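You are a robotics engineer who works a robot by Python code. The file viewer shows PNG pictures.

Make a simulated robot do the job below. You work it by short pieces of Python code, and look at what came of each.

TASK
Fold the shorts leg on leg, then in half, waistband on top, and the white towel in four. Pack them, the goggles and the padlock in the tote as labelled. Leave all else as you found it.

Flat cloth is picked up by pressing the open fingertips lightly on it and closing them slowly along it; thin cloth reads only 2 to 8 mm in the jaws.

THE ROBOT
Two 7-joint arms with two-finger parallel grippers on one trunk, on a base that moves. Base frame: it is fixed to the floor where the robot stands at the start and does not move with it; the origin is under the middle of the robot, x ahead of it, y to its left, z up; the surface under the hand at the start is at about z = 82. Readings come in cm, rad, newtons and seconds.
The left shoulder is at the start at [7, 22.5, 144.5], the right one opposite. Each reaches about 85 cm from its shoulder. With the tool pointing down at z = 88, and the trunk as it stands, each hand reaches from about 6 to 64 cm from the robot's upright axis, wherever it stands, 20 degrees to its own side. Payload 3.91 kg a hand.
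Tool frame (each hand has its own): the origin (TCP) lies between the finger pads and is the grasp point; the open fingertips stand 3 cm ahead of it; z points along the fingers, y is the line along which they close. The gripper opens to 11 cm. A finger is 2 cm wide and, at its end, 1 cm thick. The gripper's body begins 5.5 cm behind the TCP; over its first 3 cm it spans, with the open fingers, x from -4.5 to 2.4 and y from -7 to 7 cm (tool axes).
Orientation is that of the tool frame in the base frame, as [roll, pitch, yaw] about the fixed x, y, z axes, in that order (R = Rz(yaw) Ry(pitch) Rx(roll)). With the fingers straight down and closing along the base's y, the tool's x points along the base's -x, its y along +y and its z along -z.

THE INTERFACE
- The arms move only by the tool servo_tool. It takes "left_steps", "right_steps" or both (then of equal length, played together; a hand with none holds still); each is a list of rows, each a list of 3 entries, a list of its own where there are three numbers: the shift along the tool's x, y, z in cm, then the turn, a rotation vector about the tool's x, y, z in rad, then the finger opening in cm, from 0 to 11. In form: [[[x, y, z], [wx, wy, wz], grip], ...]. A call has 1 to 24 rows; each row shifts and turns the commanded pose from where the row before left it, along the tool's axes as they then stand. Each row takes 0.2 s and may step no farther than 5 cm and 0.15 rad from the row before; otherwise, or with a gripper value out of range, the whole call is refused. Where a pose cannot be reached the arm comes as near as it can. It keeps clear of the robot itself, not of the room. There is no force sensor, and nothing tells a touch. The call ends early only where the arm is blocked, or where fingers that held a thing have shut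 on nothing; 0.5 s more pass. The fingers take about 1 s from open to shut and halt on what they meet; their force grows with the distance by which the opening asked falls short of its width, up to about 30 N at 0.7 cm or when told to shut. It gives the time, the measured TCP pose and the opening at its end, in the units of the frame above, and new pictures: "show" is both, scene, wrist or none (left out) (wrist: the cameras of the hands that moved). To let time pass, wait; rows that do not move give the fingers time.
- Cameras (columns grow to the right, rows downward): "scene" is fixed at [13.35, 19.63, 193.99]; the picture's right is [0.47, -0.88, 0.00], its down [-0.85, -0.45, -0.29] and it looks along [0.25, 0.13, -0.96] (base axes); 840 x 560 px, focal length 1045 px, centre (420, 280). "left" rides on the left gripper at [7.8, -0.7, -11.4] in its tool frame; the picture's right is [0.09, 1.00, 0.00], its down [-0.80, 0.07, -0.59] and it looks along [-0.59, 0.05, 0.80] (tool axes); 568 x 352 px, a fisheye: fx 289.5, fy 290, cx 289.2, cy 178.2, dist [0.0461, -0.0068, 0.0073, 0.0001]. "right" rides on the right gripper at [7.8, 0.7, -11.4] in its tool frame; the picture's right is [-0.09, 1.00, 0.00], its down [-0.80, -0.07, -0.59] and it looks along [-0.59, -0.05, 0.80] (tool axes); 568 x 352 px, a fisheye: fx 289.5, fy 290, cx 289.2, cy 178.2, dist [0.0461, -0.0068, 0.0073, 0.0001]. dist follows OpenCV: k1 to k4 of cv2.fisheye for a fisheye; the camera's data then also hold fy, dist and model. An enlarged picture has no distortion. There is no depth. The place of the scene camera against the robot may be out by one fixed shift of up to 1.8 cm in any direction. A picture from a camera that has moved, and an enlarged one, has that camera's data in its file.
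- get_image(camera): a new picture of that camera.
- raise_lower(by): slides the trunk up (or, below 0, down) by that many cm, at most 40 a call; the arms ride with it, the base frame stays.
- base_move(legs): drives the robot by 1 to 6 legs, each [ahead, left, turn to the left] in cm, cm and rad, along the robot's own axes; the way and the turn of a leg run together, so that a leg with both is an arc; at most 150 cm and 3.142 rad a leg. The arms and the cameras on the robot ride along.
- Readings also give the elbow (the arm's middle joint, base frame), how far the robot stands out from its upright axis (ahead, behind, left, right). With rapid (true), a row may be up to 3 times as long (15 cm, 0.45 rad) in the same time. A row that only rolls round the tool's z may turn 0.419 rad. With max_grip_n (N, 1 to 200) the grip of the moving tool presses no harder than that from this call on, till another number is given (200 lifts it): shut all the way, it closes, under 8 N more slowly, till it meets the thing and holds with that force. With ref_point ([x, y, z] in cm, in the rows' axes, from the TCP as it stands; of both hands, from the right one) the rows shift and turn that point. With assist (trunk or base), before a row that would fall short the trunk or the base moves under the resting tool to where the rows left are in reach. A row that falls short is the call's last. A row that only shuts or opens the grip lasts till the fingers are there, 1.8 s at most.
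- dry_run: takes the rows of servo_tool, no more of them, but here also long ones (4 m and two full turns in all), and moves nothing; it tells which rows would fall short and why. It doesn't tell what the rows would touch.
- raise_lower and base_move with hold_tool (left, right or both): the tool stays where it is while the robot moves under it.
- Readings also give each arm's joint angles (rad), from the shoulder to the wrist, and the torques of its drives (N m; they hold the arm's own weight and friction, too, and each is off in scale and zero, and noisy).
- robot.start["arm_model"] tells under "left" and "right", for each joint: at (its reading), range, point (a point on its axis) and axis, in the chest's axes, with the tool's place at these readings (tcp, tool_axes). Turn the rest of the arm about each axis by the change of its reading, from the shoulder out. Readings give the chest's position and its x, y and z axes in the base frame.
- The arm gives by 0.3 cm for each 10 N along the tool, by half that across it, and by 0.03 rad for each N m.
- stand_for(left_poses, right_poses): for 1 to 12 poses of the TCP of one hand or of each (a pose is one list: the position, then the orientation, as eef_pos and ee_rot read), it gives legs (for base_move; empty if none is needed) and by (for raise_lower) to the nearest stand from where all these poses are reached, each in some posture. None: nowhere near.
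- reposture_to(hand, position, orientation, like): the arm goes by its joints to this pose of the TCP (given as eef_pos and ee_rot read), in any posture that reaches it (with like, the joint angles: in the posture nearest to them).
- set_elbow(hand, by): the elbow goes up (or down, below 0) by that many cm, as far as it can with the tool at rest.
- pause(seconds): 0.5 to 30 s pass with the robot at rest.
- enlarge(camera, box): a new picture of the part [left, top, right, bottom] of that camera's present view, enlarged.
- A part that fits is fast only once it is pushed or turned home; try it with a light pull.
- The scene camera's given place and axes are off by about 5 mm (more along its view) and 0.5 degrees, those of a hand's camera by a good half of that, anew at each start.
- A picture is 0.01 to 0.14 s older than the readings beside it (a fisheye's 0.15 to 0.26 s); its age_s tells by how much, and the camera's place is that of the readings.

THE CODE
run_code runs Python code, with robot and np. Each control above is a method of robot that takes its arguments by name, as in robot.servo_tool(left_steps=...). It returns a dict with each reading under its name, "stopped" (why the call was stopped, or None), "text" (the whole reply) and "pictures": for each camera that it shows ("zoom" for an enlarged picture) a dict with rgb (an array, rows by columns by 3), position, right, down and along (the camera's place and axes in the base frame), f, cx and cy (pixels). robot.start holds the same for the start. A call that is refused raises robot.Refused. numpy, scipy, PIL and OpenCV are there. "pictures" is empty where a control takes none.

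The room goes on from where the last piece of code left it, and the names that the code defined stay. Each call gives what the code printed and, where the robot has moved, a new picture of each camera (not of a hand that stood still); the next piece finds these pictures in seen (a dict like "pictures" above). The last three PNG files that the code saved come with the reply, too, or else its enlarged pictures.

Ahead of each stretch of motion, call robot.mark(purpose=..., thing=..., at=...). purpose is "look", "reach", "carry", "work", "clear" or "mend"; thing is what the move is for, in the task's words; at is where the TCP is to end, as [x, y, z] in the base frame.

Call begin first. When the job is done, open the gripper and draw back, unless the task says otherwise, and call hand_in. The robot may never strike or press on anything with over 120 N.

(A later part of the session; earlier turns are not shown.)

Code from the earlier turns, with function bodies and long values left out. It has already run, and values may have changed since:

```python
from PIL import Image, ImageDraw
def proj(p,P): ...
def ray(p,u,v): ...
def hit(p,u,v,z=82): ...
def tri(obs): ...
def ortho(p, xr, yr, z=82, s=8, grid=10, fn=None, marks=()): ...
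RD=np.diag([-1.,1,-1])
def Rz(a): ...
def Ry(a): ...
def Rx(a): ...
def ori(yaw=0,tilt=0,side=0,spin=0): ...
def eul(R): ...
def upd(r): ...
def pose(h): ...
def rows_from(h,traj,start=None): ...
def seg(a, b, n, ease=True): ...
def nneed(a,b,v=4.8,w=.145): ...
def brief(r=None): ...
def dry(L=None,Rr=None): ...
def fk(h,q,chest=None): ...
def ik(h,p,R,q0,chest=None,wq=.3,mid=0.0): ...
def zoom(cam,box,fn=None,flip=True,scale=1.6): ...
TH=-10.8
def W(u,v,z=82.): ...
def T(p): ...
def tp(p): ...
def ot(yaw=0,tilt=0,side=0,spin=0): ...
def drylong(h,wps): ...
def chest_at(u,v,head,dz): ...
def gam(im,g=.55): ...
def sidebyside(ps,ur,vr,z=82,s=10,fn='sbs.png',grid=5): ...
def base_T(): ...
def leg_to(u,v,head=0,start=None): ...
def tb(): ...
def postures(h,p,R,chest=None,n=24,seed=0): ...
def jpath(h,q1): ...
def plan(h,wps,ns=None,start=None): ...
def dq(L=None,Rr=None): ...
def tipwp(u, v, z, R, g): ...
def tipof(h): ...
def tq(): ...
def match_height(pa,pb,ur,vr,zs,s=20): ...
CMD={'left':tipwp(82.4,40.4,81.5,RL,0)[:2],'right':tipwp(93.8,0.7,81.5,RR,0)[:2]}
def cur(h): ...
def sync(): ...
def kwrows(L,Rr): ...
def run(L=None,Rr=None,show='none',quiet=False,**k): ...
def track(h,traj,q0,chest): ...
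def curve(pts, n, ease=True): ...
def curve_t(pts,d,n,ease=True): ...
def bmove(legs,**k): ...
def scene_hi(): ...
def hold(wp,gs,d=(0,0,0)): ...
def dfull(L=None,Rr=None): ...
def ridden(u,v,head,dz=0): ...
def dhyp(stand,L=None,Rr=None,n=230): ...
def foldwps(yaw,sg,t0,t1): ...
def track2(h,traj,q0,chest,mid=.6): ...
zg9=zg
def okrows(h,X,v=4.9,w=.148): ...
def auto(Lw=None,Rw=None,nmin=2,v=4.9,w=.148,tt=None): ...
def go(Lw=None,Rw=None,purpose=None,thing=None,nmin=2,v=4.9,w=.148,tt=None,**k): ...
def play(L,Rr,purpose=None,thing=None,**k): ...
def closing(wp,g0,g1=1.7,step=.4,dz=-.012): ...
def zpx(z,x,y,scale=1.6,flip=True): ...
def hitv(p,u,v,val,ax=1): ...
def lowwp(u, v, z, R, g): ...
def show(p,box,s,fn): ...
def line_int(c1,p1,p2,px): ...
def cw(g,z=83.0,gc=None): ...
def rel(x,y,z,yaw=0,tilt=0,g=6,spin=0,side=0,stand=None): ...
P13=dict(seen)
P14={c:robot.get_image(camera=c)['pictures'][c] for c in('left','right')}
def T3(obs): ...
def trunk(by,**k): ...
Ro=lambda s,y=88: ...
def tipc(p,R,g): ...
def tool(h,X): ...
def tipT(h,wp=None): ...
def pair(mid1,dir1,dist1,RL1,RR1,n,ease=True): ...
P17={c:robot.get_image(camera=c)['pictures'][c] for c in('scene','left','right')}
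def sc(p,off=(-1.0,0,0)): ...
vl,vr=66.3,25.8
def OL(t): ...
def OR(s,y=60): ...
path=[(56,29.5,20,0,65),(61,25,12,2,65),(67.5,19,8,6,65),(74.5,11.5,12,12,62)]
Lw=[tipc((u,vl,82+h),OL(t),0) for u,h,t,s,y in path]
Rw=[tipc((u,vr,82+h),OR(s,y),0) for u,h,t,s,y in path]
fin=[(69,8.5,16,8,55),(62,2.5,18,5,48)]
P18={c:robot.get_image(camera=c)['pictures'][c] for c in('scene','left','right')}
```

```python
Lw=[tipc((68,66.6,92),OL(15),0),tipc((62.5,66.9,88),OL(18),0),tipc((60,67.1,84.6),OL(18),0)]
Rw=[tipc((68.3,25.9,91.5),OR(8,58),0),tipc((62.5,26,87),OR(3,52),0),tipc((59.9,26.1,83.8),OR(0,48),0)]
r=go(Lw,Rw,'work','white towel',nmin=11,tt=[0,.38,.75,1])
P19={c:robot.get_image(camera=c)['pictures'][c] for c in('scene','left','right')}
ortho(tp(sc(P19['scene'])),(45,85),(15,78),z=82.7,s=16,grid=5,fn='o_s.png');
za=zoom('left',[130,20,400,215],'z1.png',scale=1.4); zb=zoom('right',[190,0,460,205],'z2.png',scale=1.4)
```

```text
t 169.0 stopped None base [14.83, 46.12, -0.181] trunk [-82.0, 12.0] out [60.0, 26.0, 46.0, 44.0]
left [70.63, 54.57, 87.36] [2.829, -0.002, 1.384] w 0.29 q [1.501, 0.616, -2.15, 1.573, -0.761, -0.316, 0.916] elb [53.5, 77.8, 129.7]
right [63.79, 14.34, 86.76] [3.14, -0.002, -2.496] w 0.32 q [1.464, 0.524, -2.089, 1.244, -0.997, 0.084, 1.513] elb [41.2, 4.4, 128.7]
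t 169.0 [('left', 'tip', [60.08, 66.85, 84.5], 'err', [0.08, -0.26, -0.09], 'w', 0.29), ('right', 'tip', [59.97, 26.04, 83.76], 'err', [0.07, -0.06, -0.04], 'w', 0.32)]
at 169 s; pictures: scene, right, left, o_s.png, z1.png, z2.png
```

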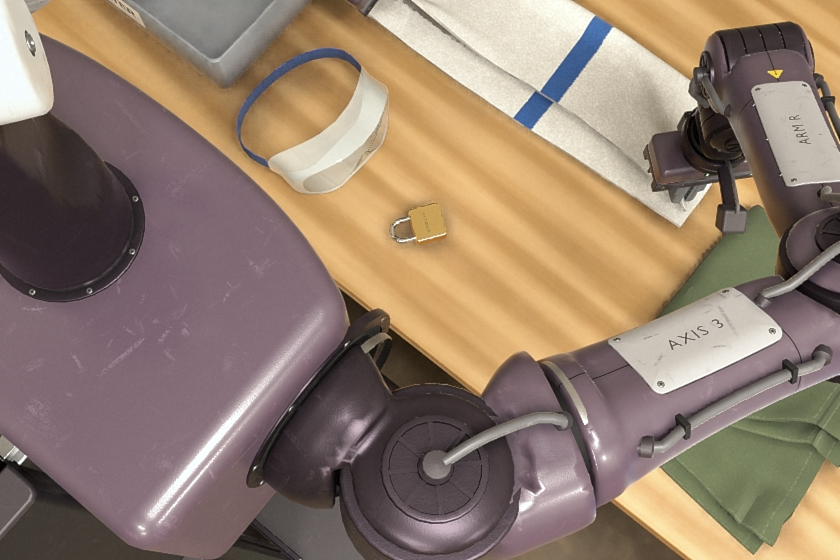

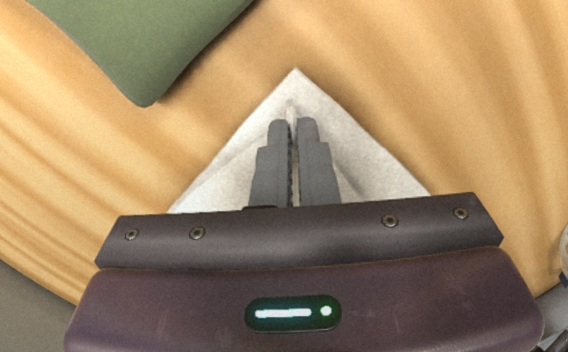

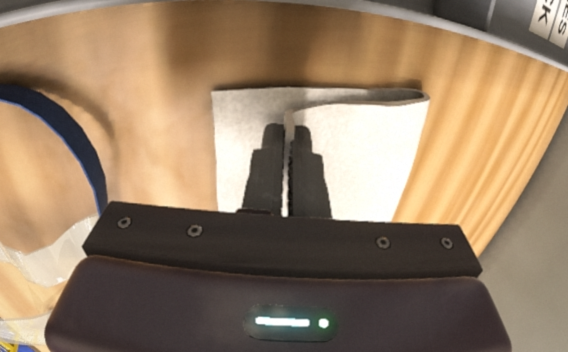

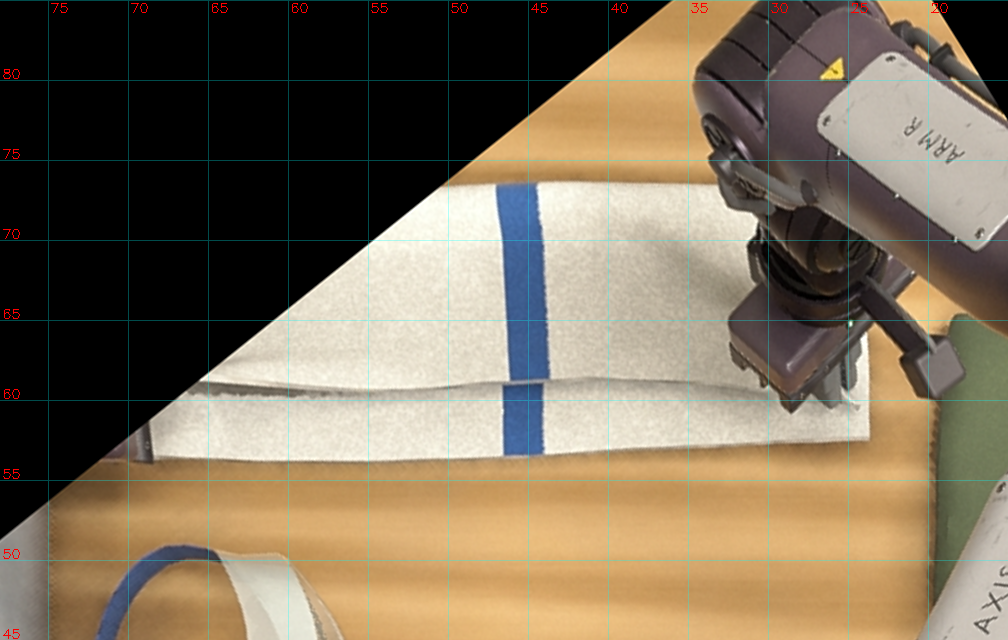

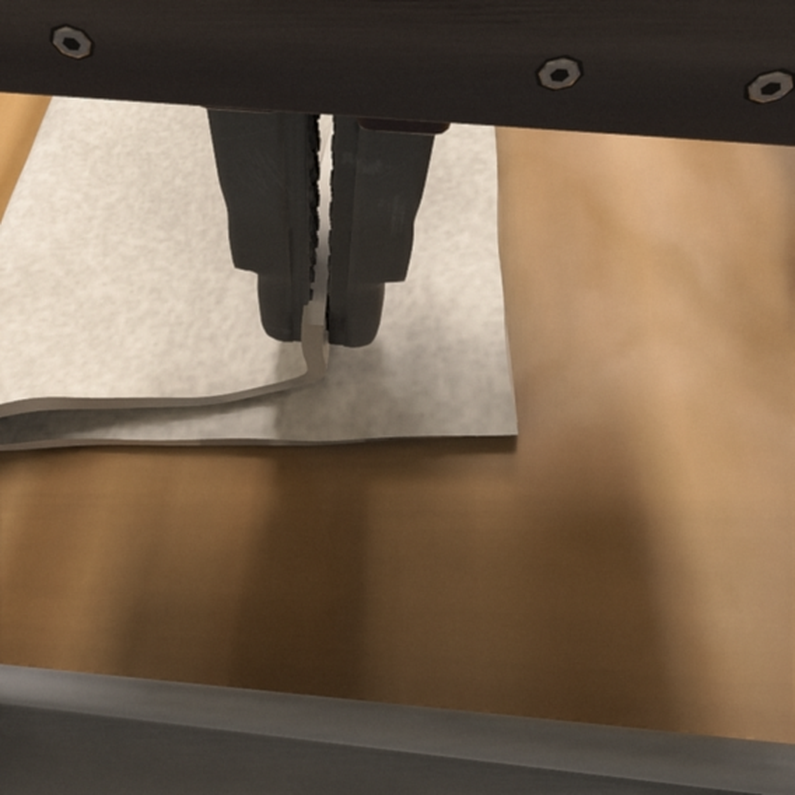

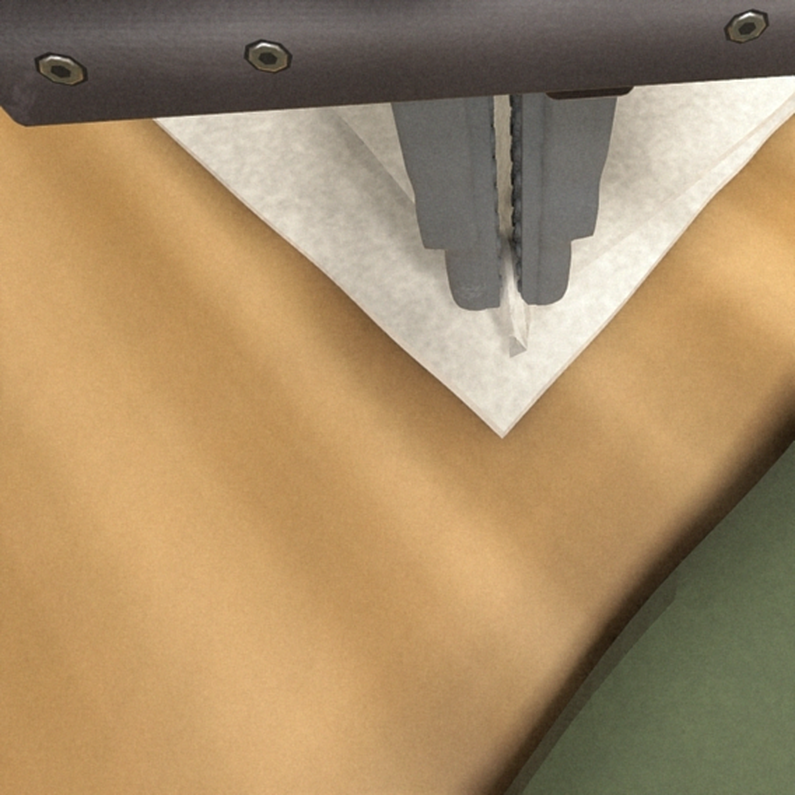

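```python
pl=P19['left']; pr=P19['right']
print('left: bottom corner',T(hit(pl,212,90,82.4)),'fold',T(hit(pl,429,96,82.8)),'fold mid',T(hit(pl,392,220,83)),'edge mid',T(hit(pl,217,210,82.4)))
print('right: bottom corner',T(hit(pr,296,67,82.4)),'side',T(hit(pr,168,212,82.6)))
a=ortho(tp(pl),(50,80),(52,76),z=82.6,s=25,grid=5); b=ortho(tp(pr),(50,80),(16,40),z=82.6,s=25,grid=5)
Image.fromarray(np.hstack([a,b])).save('sbs.png')
```

```text
left: bottom corner [56.04313901 69.11200024 82.4       ] fold [71.4419174  68.81751944 82.8       ] fold mid [72.23496825 56.08260863 83.        ] edge mid [55.88689625 60.2416555  82.4       ]
right: bottom corner [57.10906887 23.72484793 82.4       ] side [71.52381136 23.76130618 82.6       ]
at 169 s; pictures: sbs.png
```

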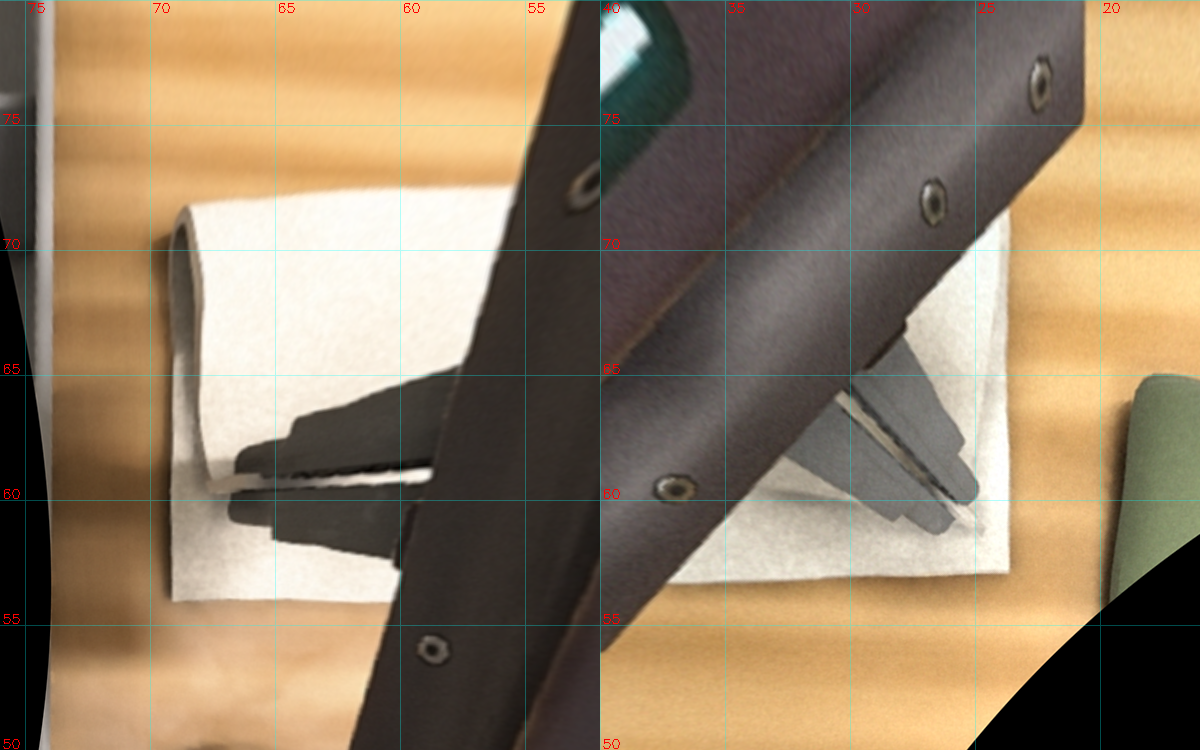

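```python
a=tipc((57.6,67.3,84.4),OL(11),0); b=tipc((57.9,25.8,83.4),OR(0,48),0)
L=seg(cur('left'),a,5); Rr=seg(cur('right'),b,5)
r=play(L,Rr,'work','white towel',quiet=True)
L=[(a[0]+W(-.25*i,0,.25*i),a[1],g) for i,g in enumerate([1.5,2.5,3.2,3.5],1)]; Rr=[(b[0]+W(0,0,.15*i),b[1],g) for i,g in enumerate([1.5,2.5,3.2,3.5],1)]
L+=seg(L[-1],tipc((57,66,94),OL(5),4),5); Rr+=seg(Rr[-1],tipc((58,23,93),OR(0,60),4),5)
r=play(L,Rr,'clear','white towel')
P20={c:robot.get_image(camera=c)['pictures'][c] for c in('scene','left','right')}
a=ortho(tp(P20['left']),(50,80),(46,76),z=82.8,s=20,grid=5); b=ortho(tp(P20['right']),(50,80),(16,46),z=82.8,s=20,grid=5); c=ortho(tp(sc(P20['scene'])),(50,80),(16,76),z=82.8,s=20,grid=5)
Image.fromarray(np.vstack([np.hstack([a,b]),c])).save('sbs.png')
```

```text
t 170.5 [('left', 'tip', [57.71, 67.02, 84.35], 'err', [0.11, -0.28, -0.04], 'w', 0.29), ('right', 'tip', [57.9, 25.8, 83.37], 'err', [0.0, -0.0, -0.03], 'w', 0.32)]
t 173.4 stopped None base [14.83, 46.12, -0.181] trunk [-82.0, 12.0] out [58.0, 26.0, 46.0, 49.0]
left [68.13, 54.01, 96.91] [3.054, -0.002, 1.382] w 3.97 q [1.698, 0.625, -2.049, 1.66, -1.114, -0.012, 1.021] elb [53.5, 78.0, 134.7]
right [61.29, 11.73, 95.9] [3.14, 0.002, -2.286] w 3.89 q [1.714, 0.71, -2.124, 1.532, -1.112, 0.124, 1.351] elb [37.5, 0.2, 134.8]
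t 173.4 [('left', 'tip', [57.07, 65.83, 93.92], 'err', [0.06, -0.18, -0.08], 'w', 3.97), ('right', 'tip', [58.01, 23.01, 92.9], 'err', [0.01, 0.01, -0.1], 'w', 3.89)]
at 173 s; pictures: scene, right, left, sbs.png
```

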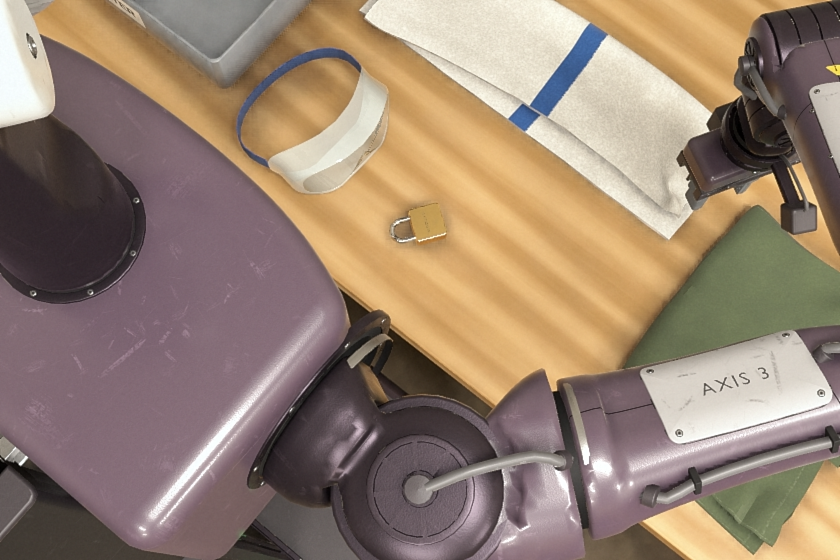

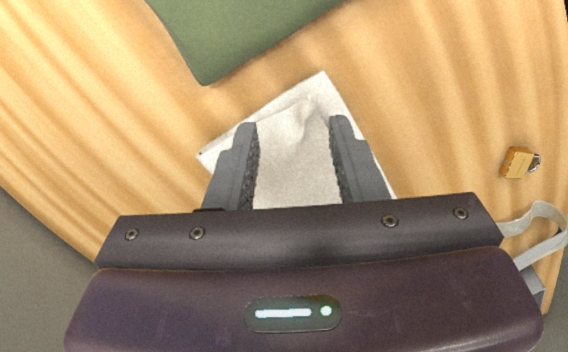

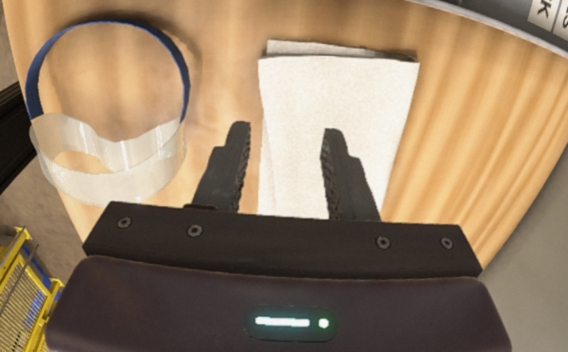

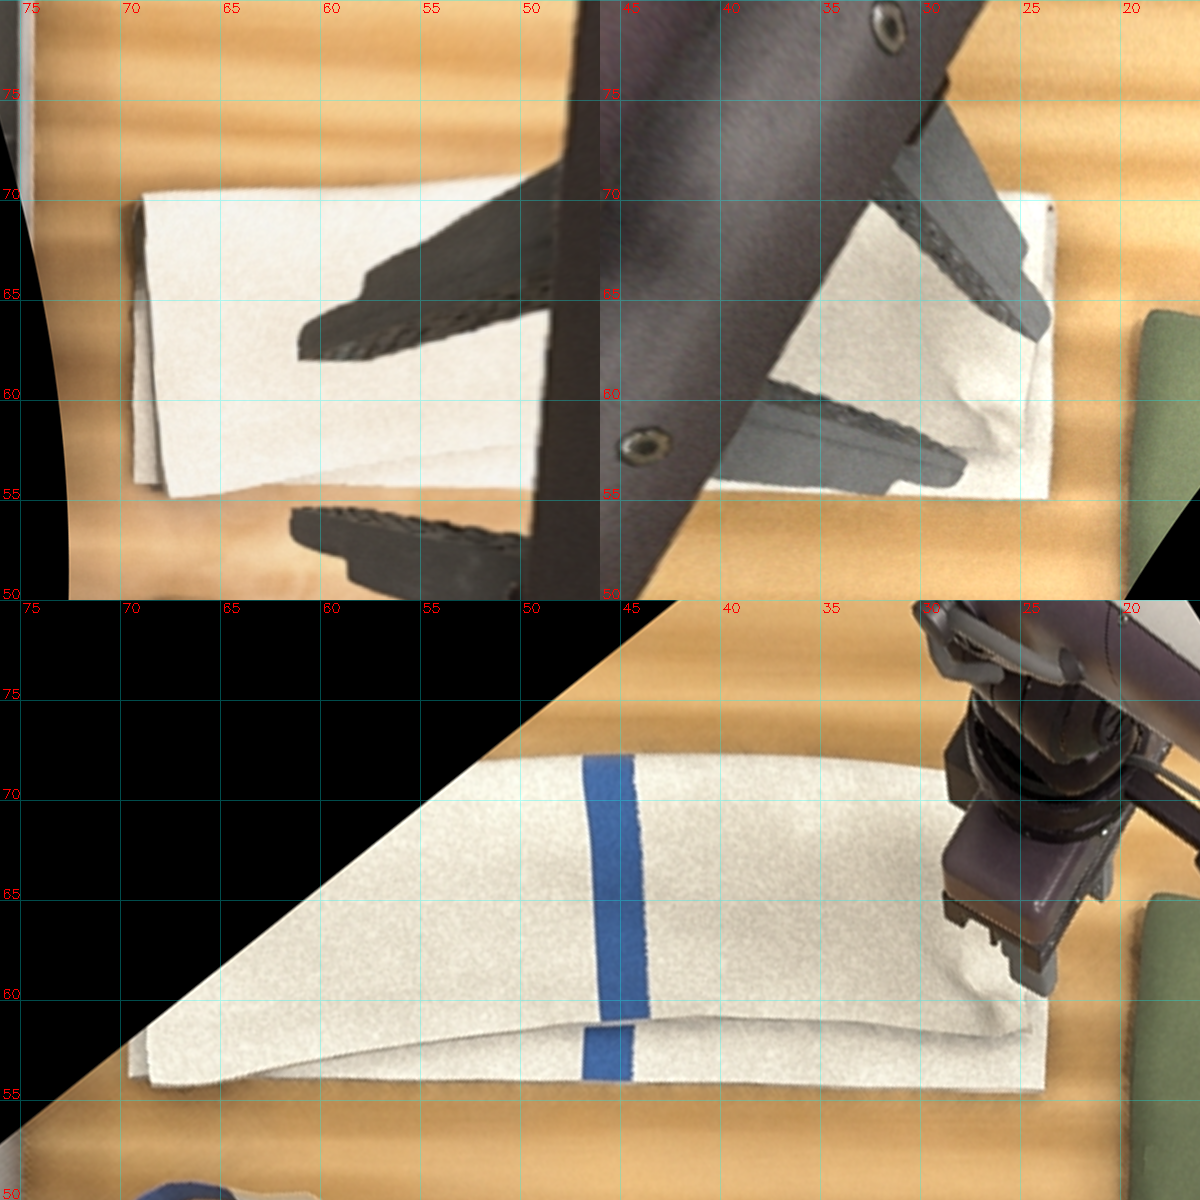

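```python
RE=ot(90,0)
r=go(None,[tipc((59,32,90),ot(80,0),4.5),tipc((59.5,36.5,85),RE,4.5)],'mend','white towel',nmin=6)
pr=robot.get_image(camera='right')['pictures']['right']
zb=zoom('right',[180,0,420,205],'z2.png',scale=1.6)
ortho(tp(zb),(52,68),(28,46),z=82.7,s=45,grid=2,fn='o_r.png');
```

```text
t 175.6 stopped None base [14.83, 46.12, -0.181] trunk [-82.0, 12.0] out [59.0, 26.0, 47.0, 37.0]
left [68.14, 54.08, 96.89] [3.054, -0.002, 1.382] w 3.97 q [1.702, 0.627, -2.047, 1.663, -1.117, -0.01, 1.021] elb [53.4, 78.01, 134.7]
right [65.35, 24.61, 87.96] [-3.141, 0.002, -1.759] w 4.38 q [1.543, 0.276, -2.182, 1.251, -0.965, 0.154, 1.038] elb [45.0, 10.7, 130.3]
t 175.6 [('left', 'tip', [57.06, 65.9, 93.9], 'err', [0.06, -0.11, -0.1], 'w', 3.97), ('right', 'tip', [59.58, 36.43, 84.96], 'err', [0.08, -0.08, -0.04], 'w', 4.38)]
at 176 s; pictures: scene, right, z2.png, o_r.png
```

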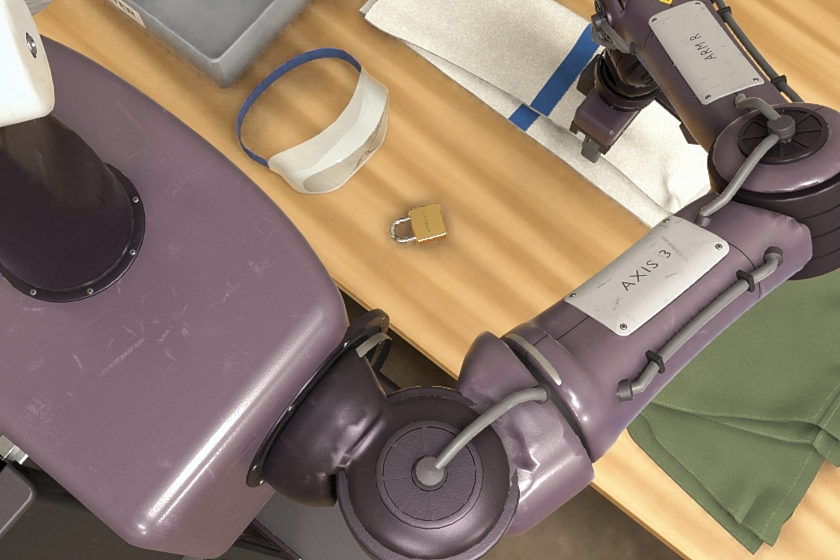

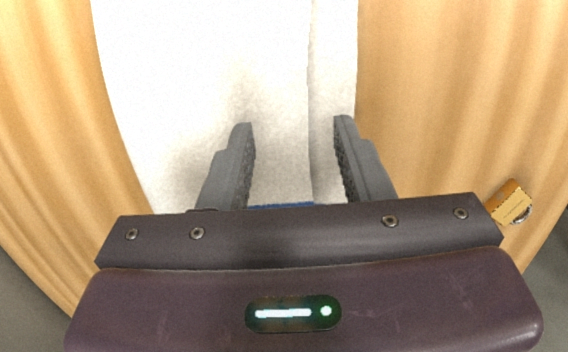

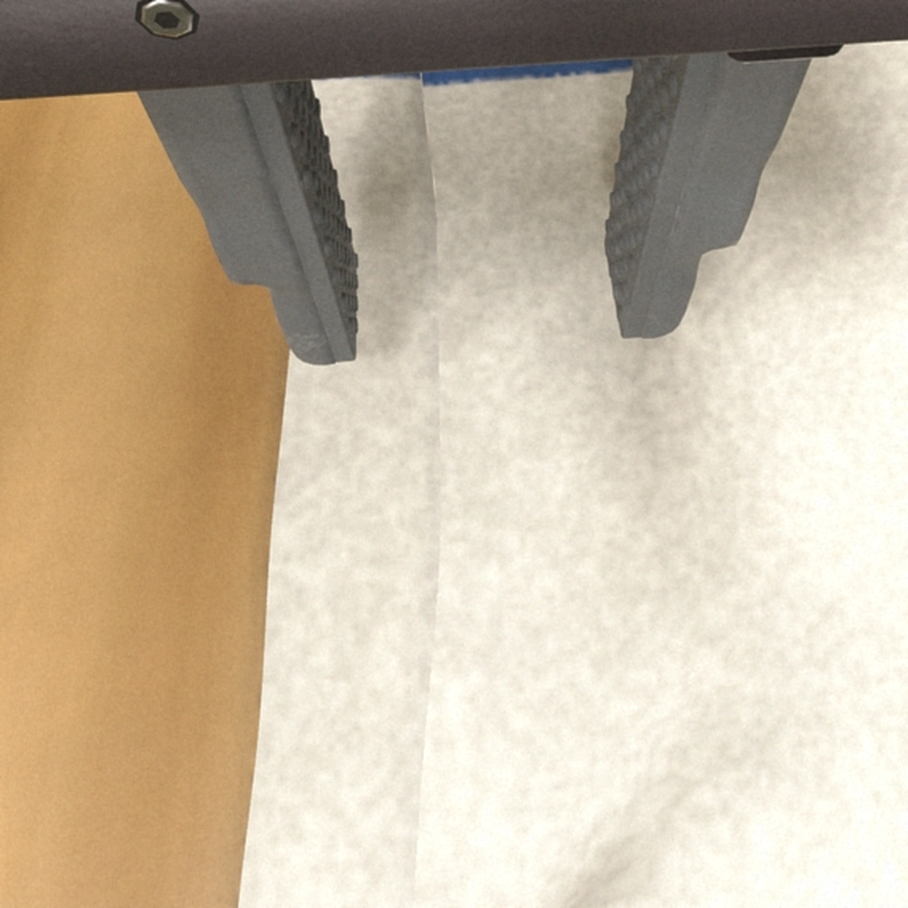

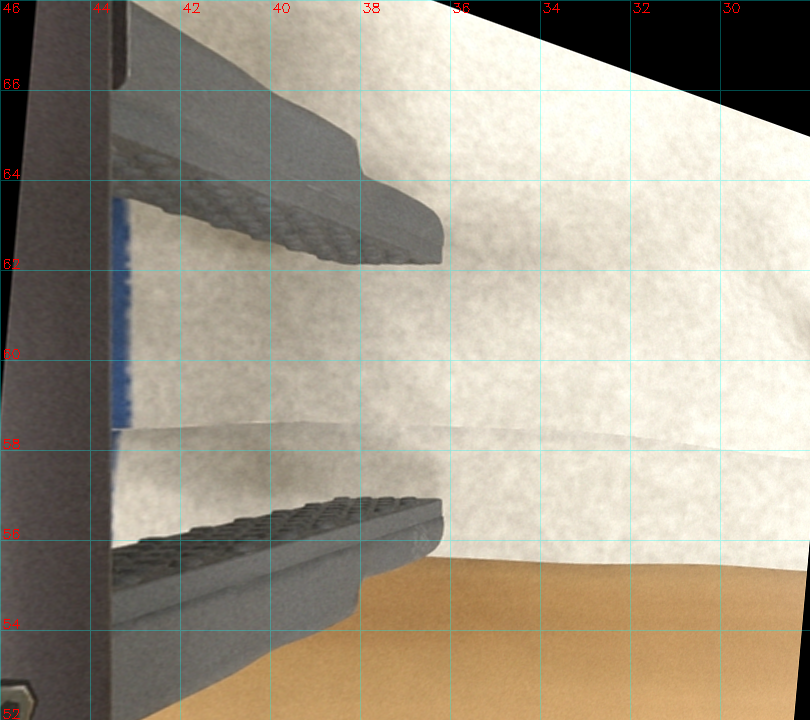

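```python
far=61.8
def cw(g,z,gc=None): return tipc((far-g/2,36.5,z),RE,g if gc is None else gc)
Rr=plan('right',[cw(4.5,82.4)],[4])
r=play(None,Rr,'mend','white towel',quiet=True)
gs=[4,3.5,3,2.5,2,0,0,0,0]; ga=[4.5,4.1,3.6,3.1,2.6,2,1.3,.9,.8]
Rr=[cw(a_,82.4+.005*i,g) for i,(g,a_) in enumerate(zip(gs,ga))]
r=play(None,Rr); z1=zoom('right',[180,0,420,205],'z1.png')
```

```text
t 176.8 [('left', 'tip', [57.02, 65.88, 93.95], 'err', [0.01, -0.13, -0.05], 'w', 3.97), ('right', 'tip', [59.63, 36.48, 82.58], 'err', [0.07, -0.02, 0.18], 'w', 4.38)]
t 179.5 stopped None base [14.83, 46.12, -0.181] trunk [-82.0, 12.0] out [61.0, 26.0, 46.0, 35.0]
left [68.08, 54.08, 96.88] [3.054, -0.002, 1.382] w 3.97 q [1.696, 0.623, -2.049, 1.658, -1.114, -0.012, 1.019] elb [53.5, 77.9, 134.8]
right [67.2, 24.41, 85.57] [-3.142, -0.002, -1.761] w 0.43 q [1.438, 0.209, -2.138, 1.051, -0.981, 0.161, 0.935] elb [45.4, 12.6, 127.5]
t 179.5 [('left', 'tip', [57.0, 65.88, 93.89], 'err', [0.0, -0.12, -0.11], 'w', 3.97), ('right', 'tip', [61.43, 36.56, 82.57], 'err', [0.04, 0.07, 0.13], 'w', 0.43)]
at 179 s; pictures: scene, right, z1.png
```

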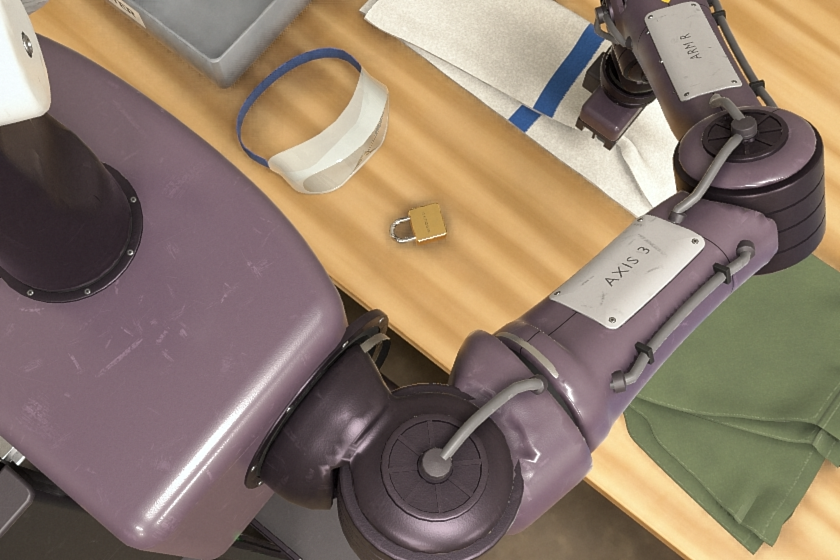

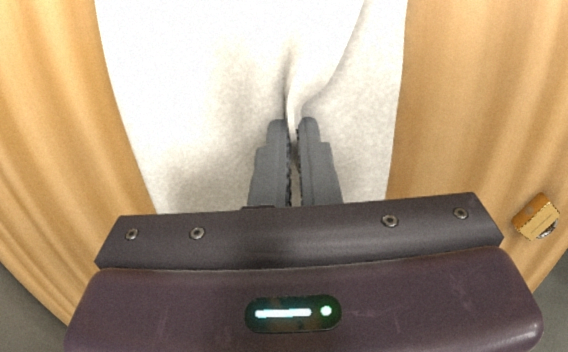

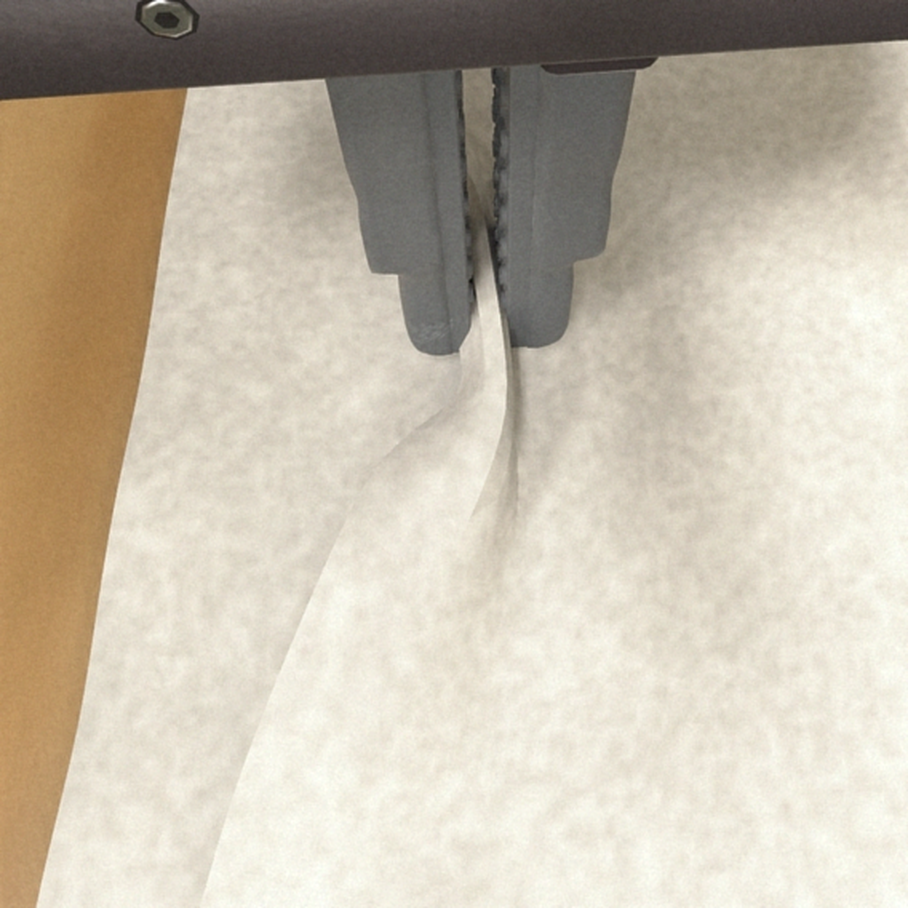

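```python
r=go(None,[tipc((60.8,36.5,84.3),RE,0),tipc((57.8,36.3,84.5),RE,0)],'mend','white towel',nmin=7)
P21={c:robot.get_image(camera=c)['pictures'][c] for c in('scene','right')}
b=ortho(tp(P21['right']),(50,80),(16,46),z=82.6,s=20,grid=5); c=ortho(tp(sc(P21['scene'])),(50,80),(16,76),z=82.8,s=20,grid=5)
Image.fromarray(np.hstack([c,b])).save('sbs.png')
```

```text
t 181.3 stopped None base [14.83, 46.12, -0.181] trunk [-82.0, 12.0] out [58.0, 26.0, 47.0, 38.0]
left [68.08, 54.09, 96.87] [3.054, -0.002, 1.382] w 3.97 q [1.698, 0.627, -2.049, 1.662, -1.114, -0.014, 1.021] elb [53.5, 78.0, 134.8]
right [63.64, 24.79, 87.47] [3.14, -0.003, -1.763] w 0.43 q [1.503, 0.321, -2.124, 1.307, -1.0, 0.075, 1.035] elb [44.4, 9.5, 129.4]
t 181.3 [('left', 'tip', [57.0, 65.89, 93.88], 'err', [0.0, -0.11, -0.12], 'w', 3.97), ('right', 'tip', [57.86, 36.27, 84.47], 'err', [0.07, -0.02, -0.03], 'w', 0.43)]
at 181 s; pictures: scene, right, sbs.png
```

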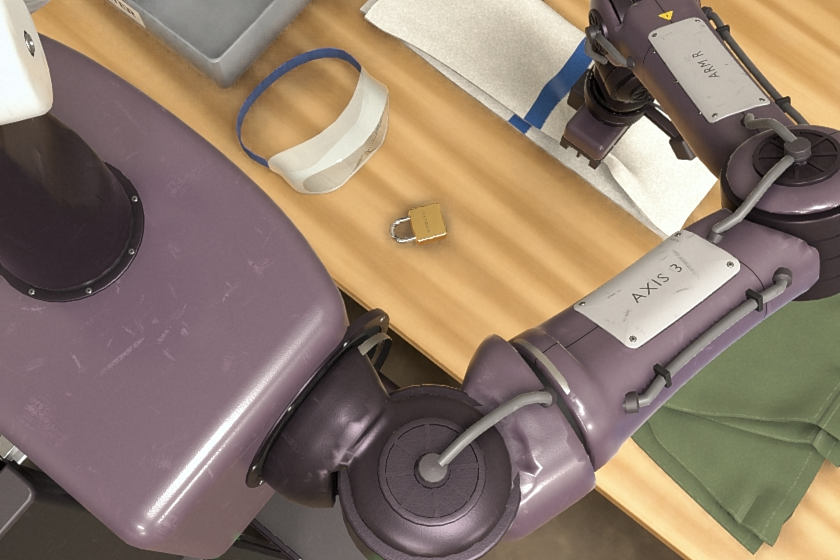

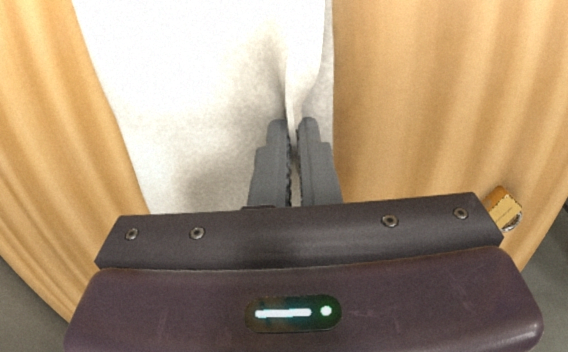

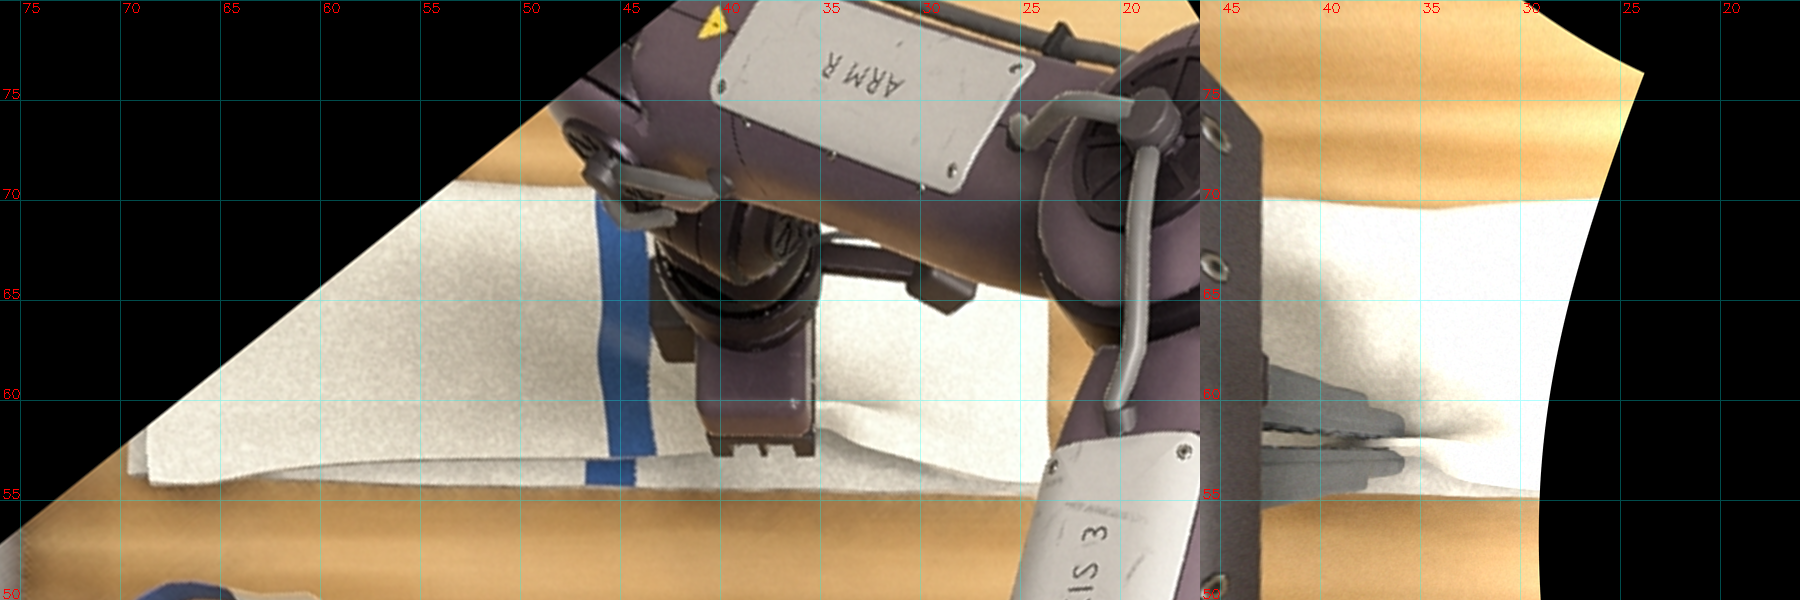

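```python
Rr=[tipc((57.8-d,36.3,z),RE,g) for d,z,g in[(0,84,0),(.1,83.7,1.5),(.6,83.7,2.6),(1.1,83.9,3.6),(1.4,84.5,4.2)]]
Rr+=seg(Rr[-1],tipc((55,27,95),ot(60,5),5),6)
r=play(None,Rr,'clear','white towel')
P22={c:robot.get_image(camera=c)['pictures'][c] for c in('scene','right','left')}
zb=zoom('right',[130,0,450,205],'z2.png',scale=1.6)
c=ortho(tp(sc(P22['scene'])),(50,80),(16,76),z=82.8,s=20,grid=5,fn='o_s.png')
```

```text
t 184.0 stopped None base [14.83, 46.12, -0.181] trunk [-82.0, 12.0] out [56.0, 26.0, 46.0, 51.0]
left [68.1, 54.03, 96.87] [3.054, -0.002, 1.382] w 3.97 q [1.696, 0.625, -2.049, 1.658, -1.112, -0.014, 1.019] elb [53.5, 78.0, 134.8]
right [58.99, 15.91, 97.94] [-3.14, 0.084, -2.279] w 5.05 q [1.684, 0.812, -1.991, 1.735, -1.138, 0.03, 1.438] elb [35.3, -1.7, 134.2]
t 184.0 [('left', 'tip', [57.03, 65.84, 93.88], 'err', [0.03, -0.17, -0.12], 'w', 3.97), ('right', 'tip', [55.09, 26.9, 94.88], 'err', [0.09, -0.09, -0.05], 'w', 5.05)]
at 184 s; pictures: scene, right, z2.png, o_s.png
```

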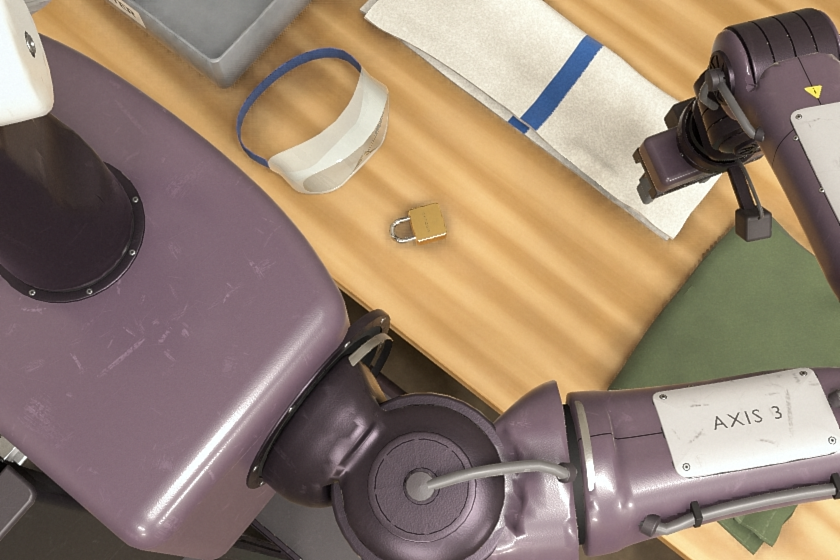

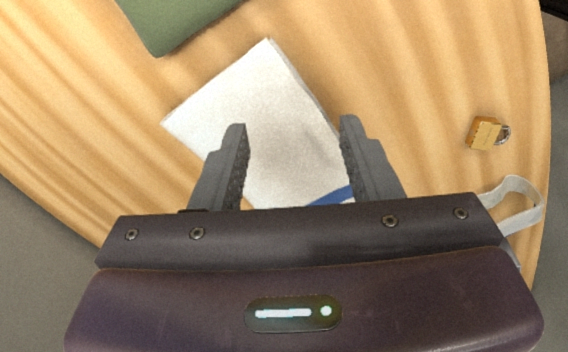

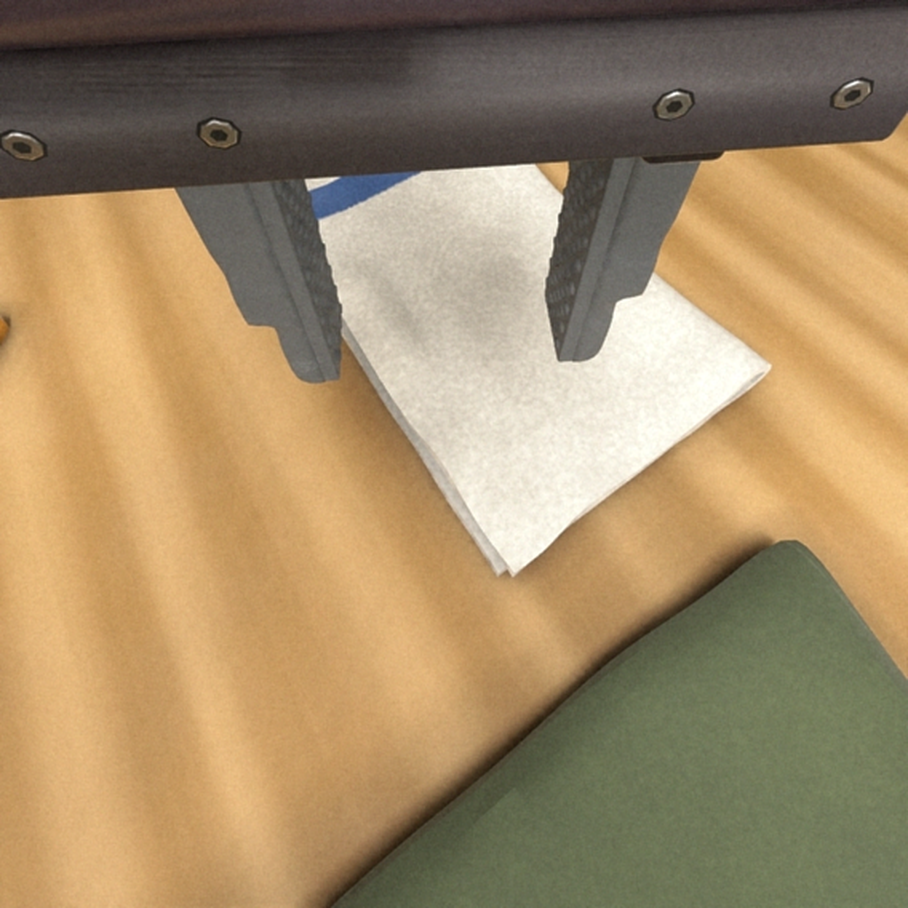

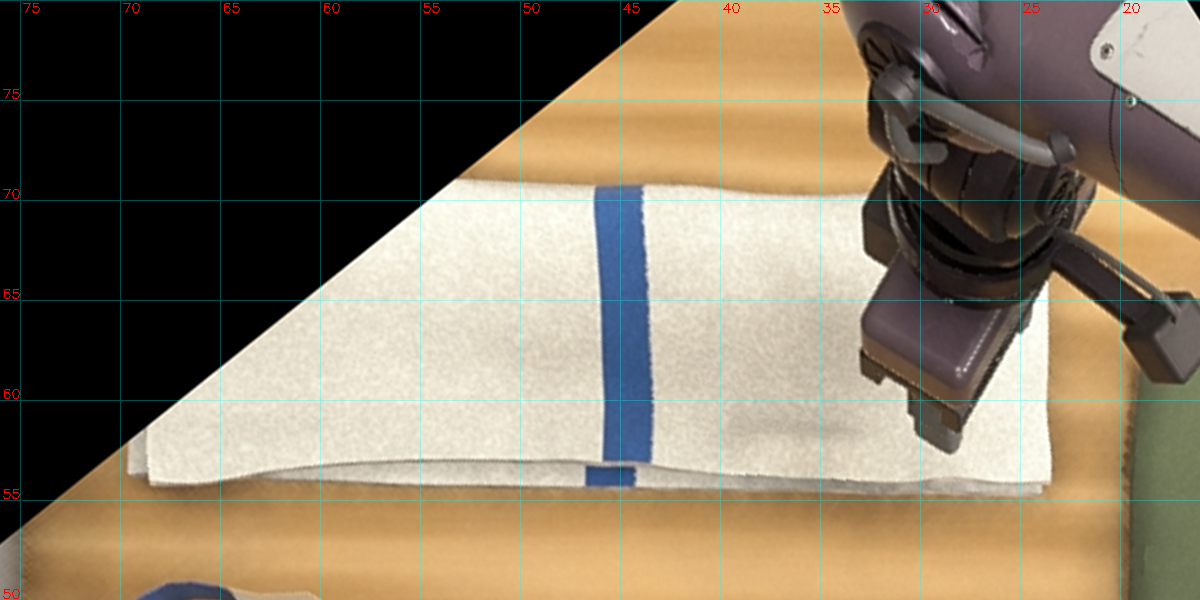

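```python
def OF(roll,yaw=-180): return Rz(TH)@Rx(roll)@Rz(yaw)@RD
for st in [(12,40,-45),(8,40,-40),(10,34,-35),(6,36,-35)]:
    wps=[tipc((60,45,94),OF(0,-160),4),tipc((63,65.3,88),OF(-5),4),tipc((63,65.3,82.4),OF(-5),4),tipc((63,58,92),OF(10),0),tipc((63,45,99),OF(25),0),tipc((63,35,94),OF(35),0),tipc((63,29,87),OF(40),0),tipc((63,22,92),OF(30),4)]
    print(st,dhyp(st,wps,None))
```

```text
(12, 40, -45) left hand would fall short: row 6, 7, 8 (row 6: joint 1, 2 at its end (1 is at the shoulder); short by 4.6 cm and 0.07 rad; another posture of the arm reaches the last pose; with assist the robot looks for a place from which the r
(8, 40, -40) left hand would fall short: row 7, 8 (row 7: joint 3, 5 at its end (1 is at the shoulder); short by 3.0 cm and 0.035 rad; the last pose is in reach with the trunk moved by 5.0 cm; with assist the robot looks for a place from which
(10, 34, -35) every row is in reach
(6, 36, -35) left hand would fall short: row 7, 8 (row 7: joint 3, 5 at its end (1 is at the shoulder); short by 3.5 cm and 0.035 rad; another posture of the arm reaches the last pose; with assist the robot looks for a place from which the row
at 184 s; pictures: scene
```

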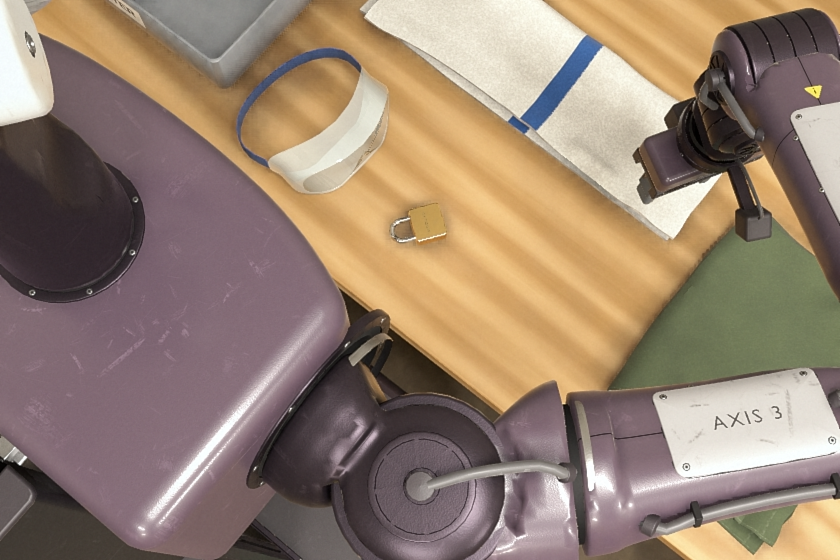

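```python
robot.mark(purpose='reach',thing='white towel',at=W(63,65.3,85.4).tolist())
r=bmove([leg_to(10,34,-35)],hold_tool='left')
print(dq(wps[1:],None))
```

```text
t 189.3 stopped None base [16.37, 31.06, -0.792] trunk [-82.0, 12.0] out [55.0, 26.0, 61.0, 50.0]
left [68.04, 54.66, 96.88] [3.056, 0.0, 1.388] w 3.97 q [1.778, 2.255, -1.977, 2.037, -1.325, -0.26, 0.377] elb [42.5, 71.5, 128.1]
right [35.4, -18.37, 97.96] [-3.14, 0.084, -2.888] w 5.05 q [1.682, 0.805, -1.993, 1.724, -1.136, 0.033, 1.435] elb [6.0, -19.3, 134.2]
base(T) [ 10.26  33.58 -34.58] [('left', [56.59, 66.44, 96.88], 3.97), ('right', [38.22, -11.41, 97.96], 5.05)]
every row is in reach
at 189 s; pictures: scene, right, left
```

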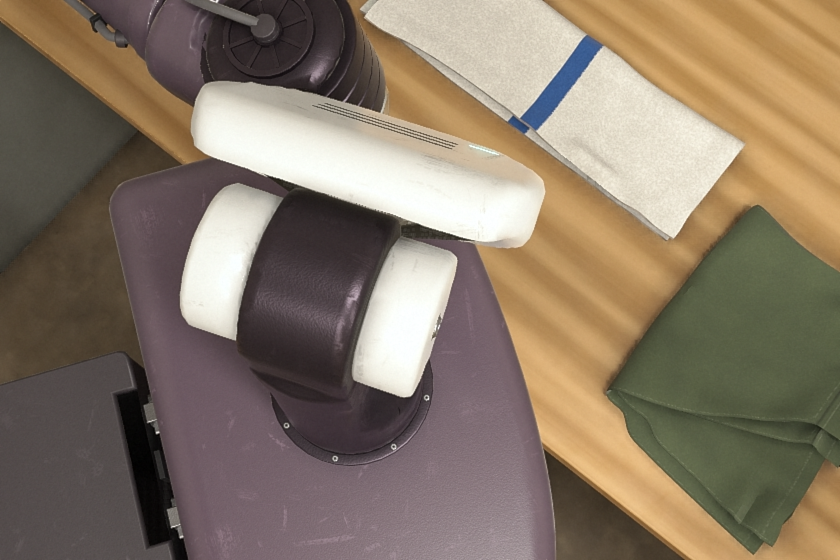

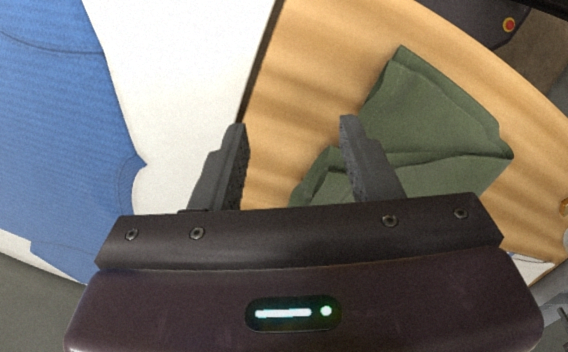

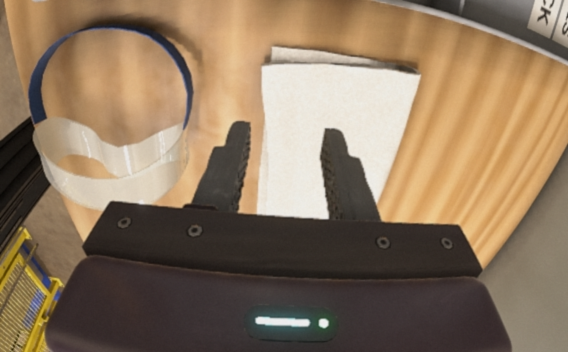

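```python
a=tipc((63,65.1,82.0),OF(0),4.2)
L,_=auto([tipc((61.5,65.4,89.5),OF(0,-160),4.2),tipc((63,65.1,84.5),OF(0),4.2)],None); L+=seg(L[-1],a,3)
r=play(L,None,'reach','white towel',quiet=True)
if r and pose('left')[0][2]-CMD['left'][0][2]>.2:
    robot.mark(purpose='work',thing='white towel',at=a[0].tolist())
    r=run(closing(a,4.2,1.8,.35),None); zr=zoom('left',[150,20,430,210],'z2.png')
```

```text
t 193.3 [('left', 'tip', [62.99, 65.09, 82.56], 'err', [-0.02, -0.02, 0.56], 'w', 4.09), ('right', 'tip', [38.35, -11.39, 94.85], 'err', [-0.1, -0.08, -0.05], 'w', 5.05)]
t 201.5 stopped None base [16.37, 31.07, -0.792] trunk [-82.0, 12.0] out [55.0, 26.0, 63.0, 51.0]
left [74.13, 52.05, 85.54] [3.142, -0.003, -0.194] w 0.61 q [1.351, 1.674, -2.119, 1.613, -0.798, -0.007, -1.042] elb [57.4, 64.5, 131.9]
right [35.29, -18.43, 97.95] [-3.14, 0.084, -2.888] w 5.05 q [1.681, 0.805, -1.993, 1.724, -1.136, 0.031, 1.435] elb [6.1, -19.3, 134.2]
t 201.5 [('left', 'tip', [63.07, 65.02, 82.54], 'err', [0.06, -0.08, 0.65], 'w', 0.61), ('right', 'tip', [38.35, -11.39, 94.89], 'err', [-0.1, -0.08, -0.01], 'w', 5.05)]
at 202 s; pictures: scene, left, z2.png
```

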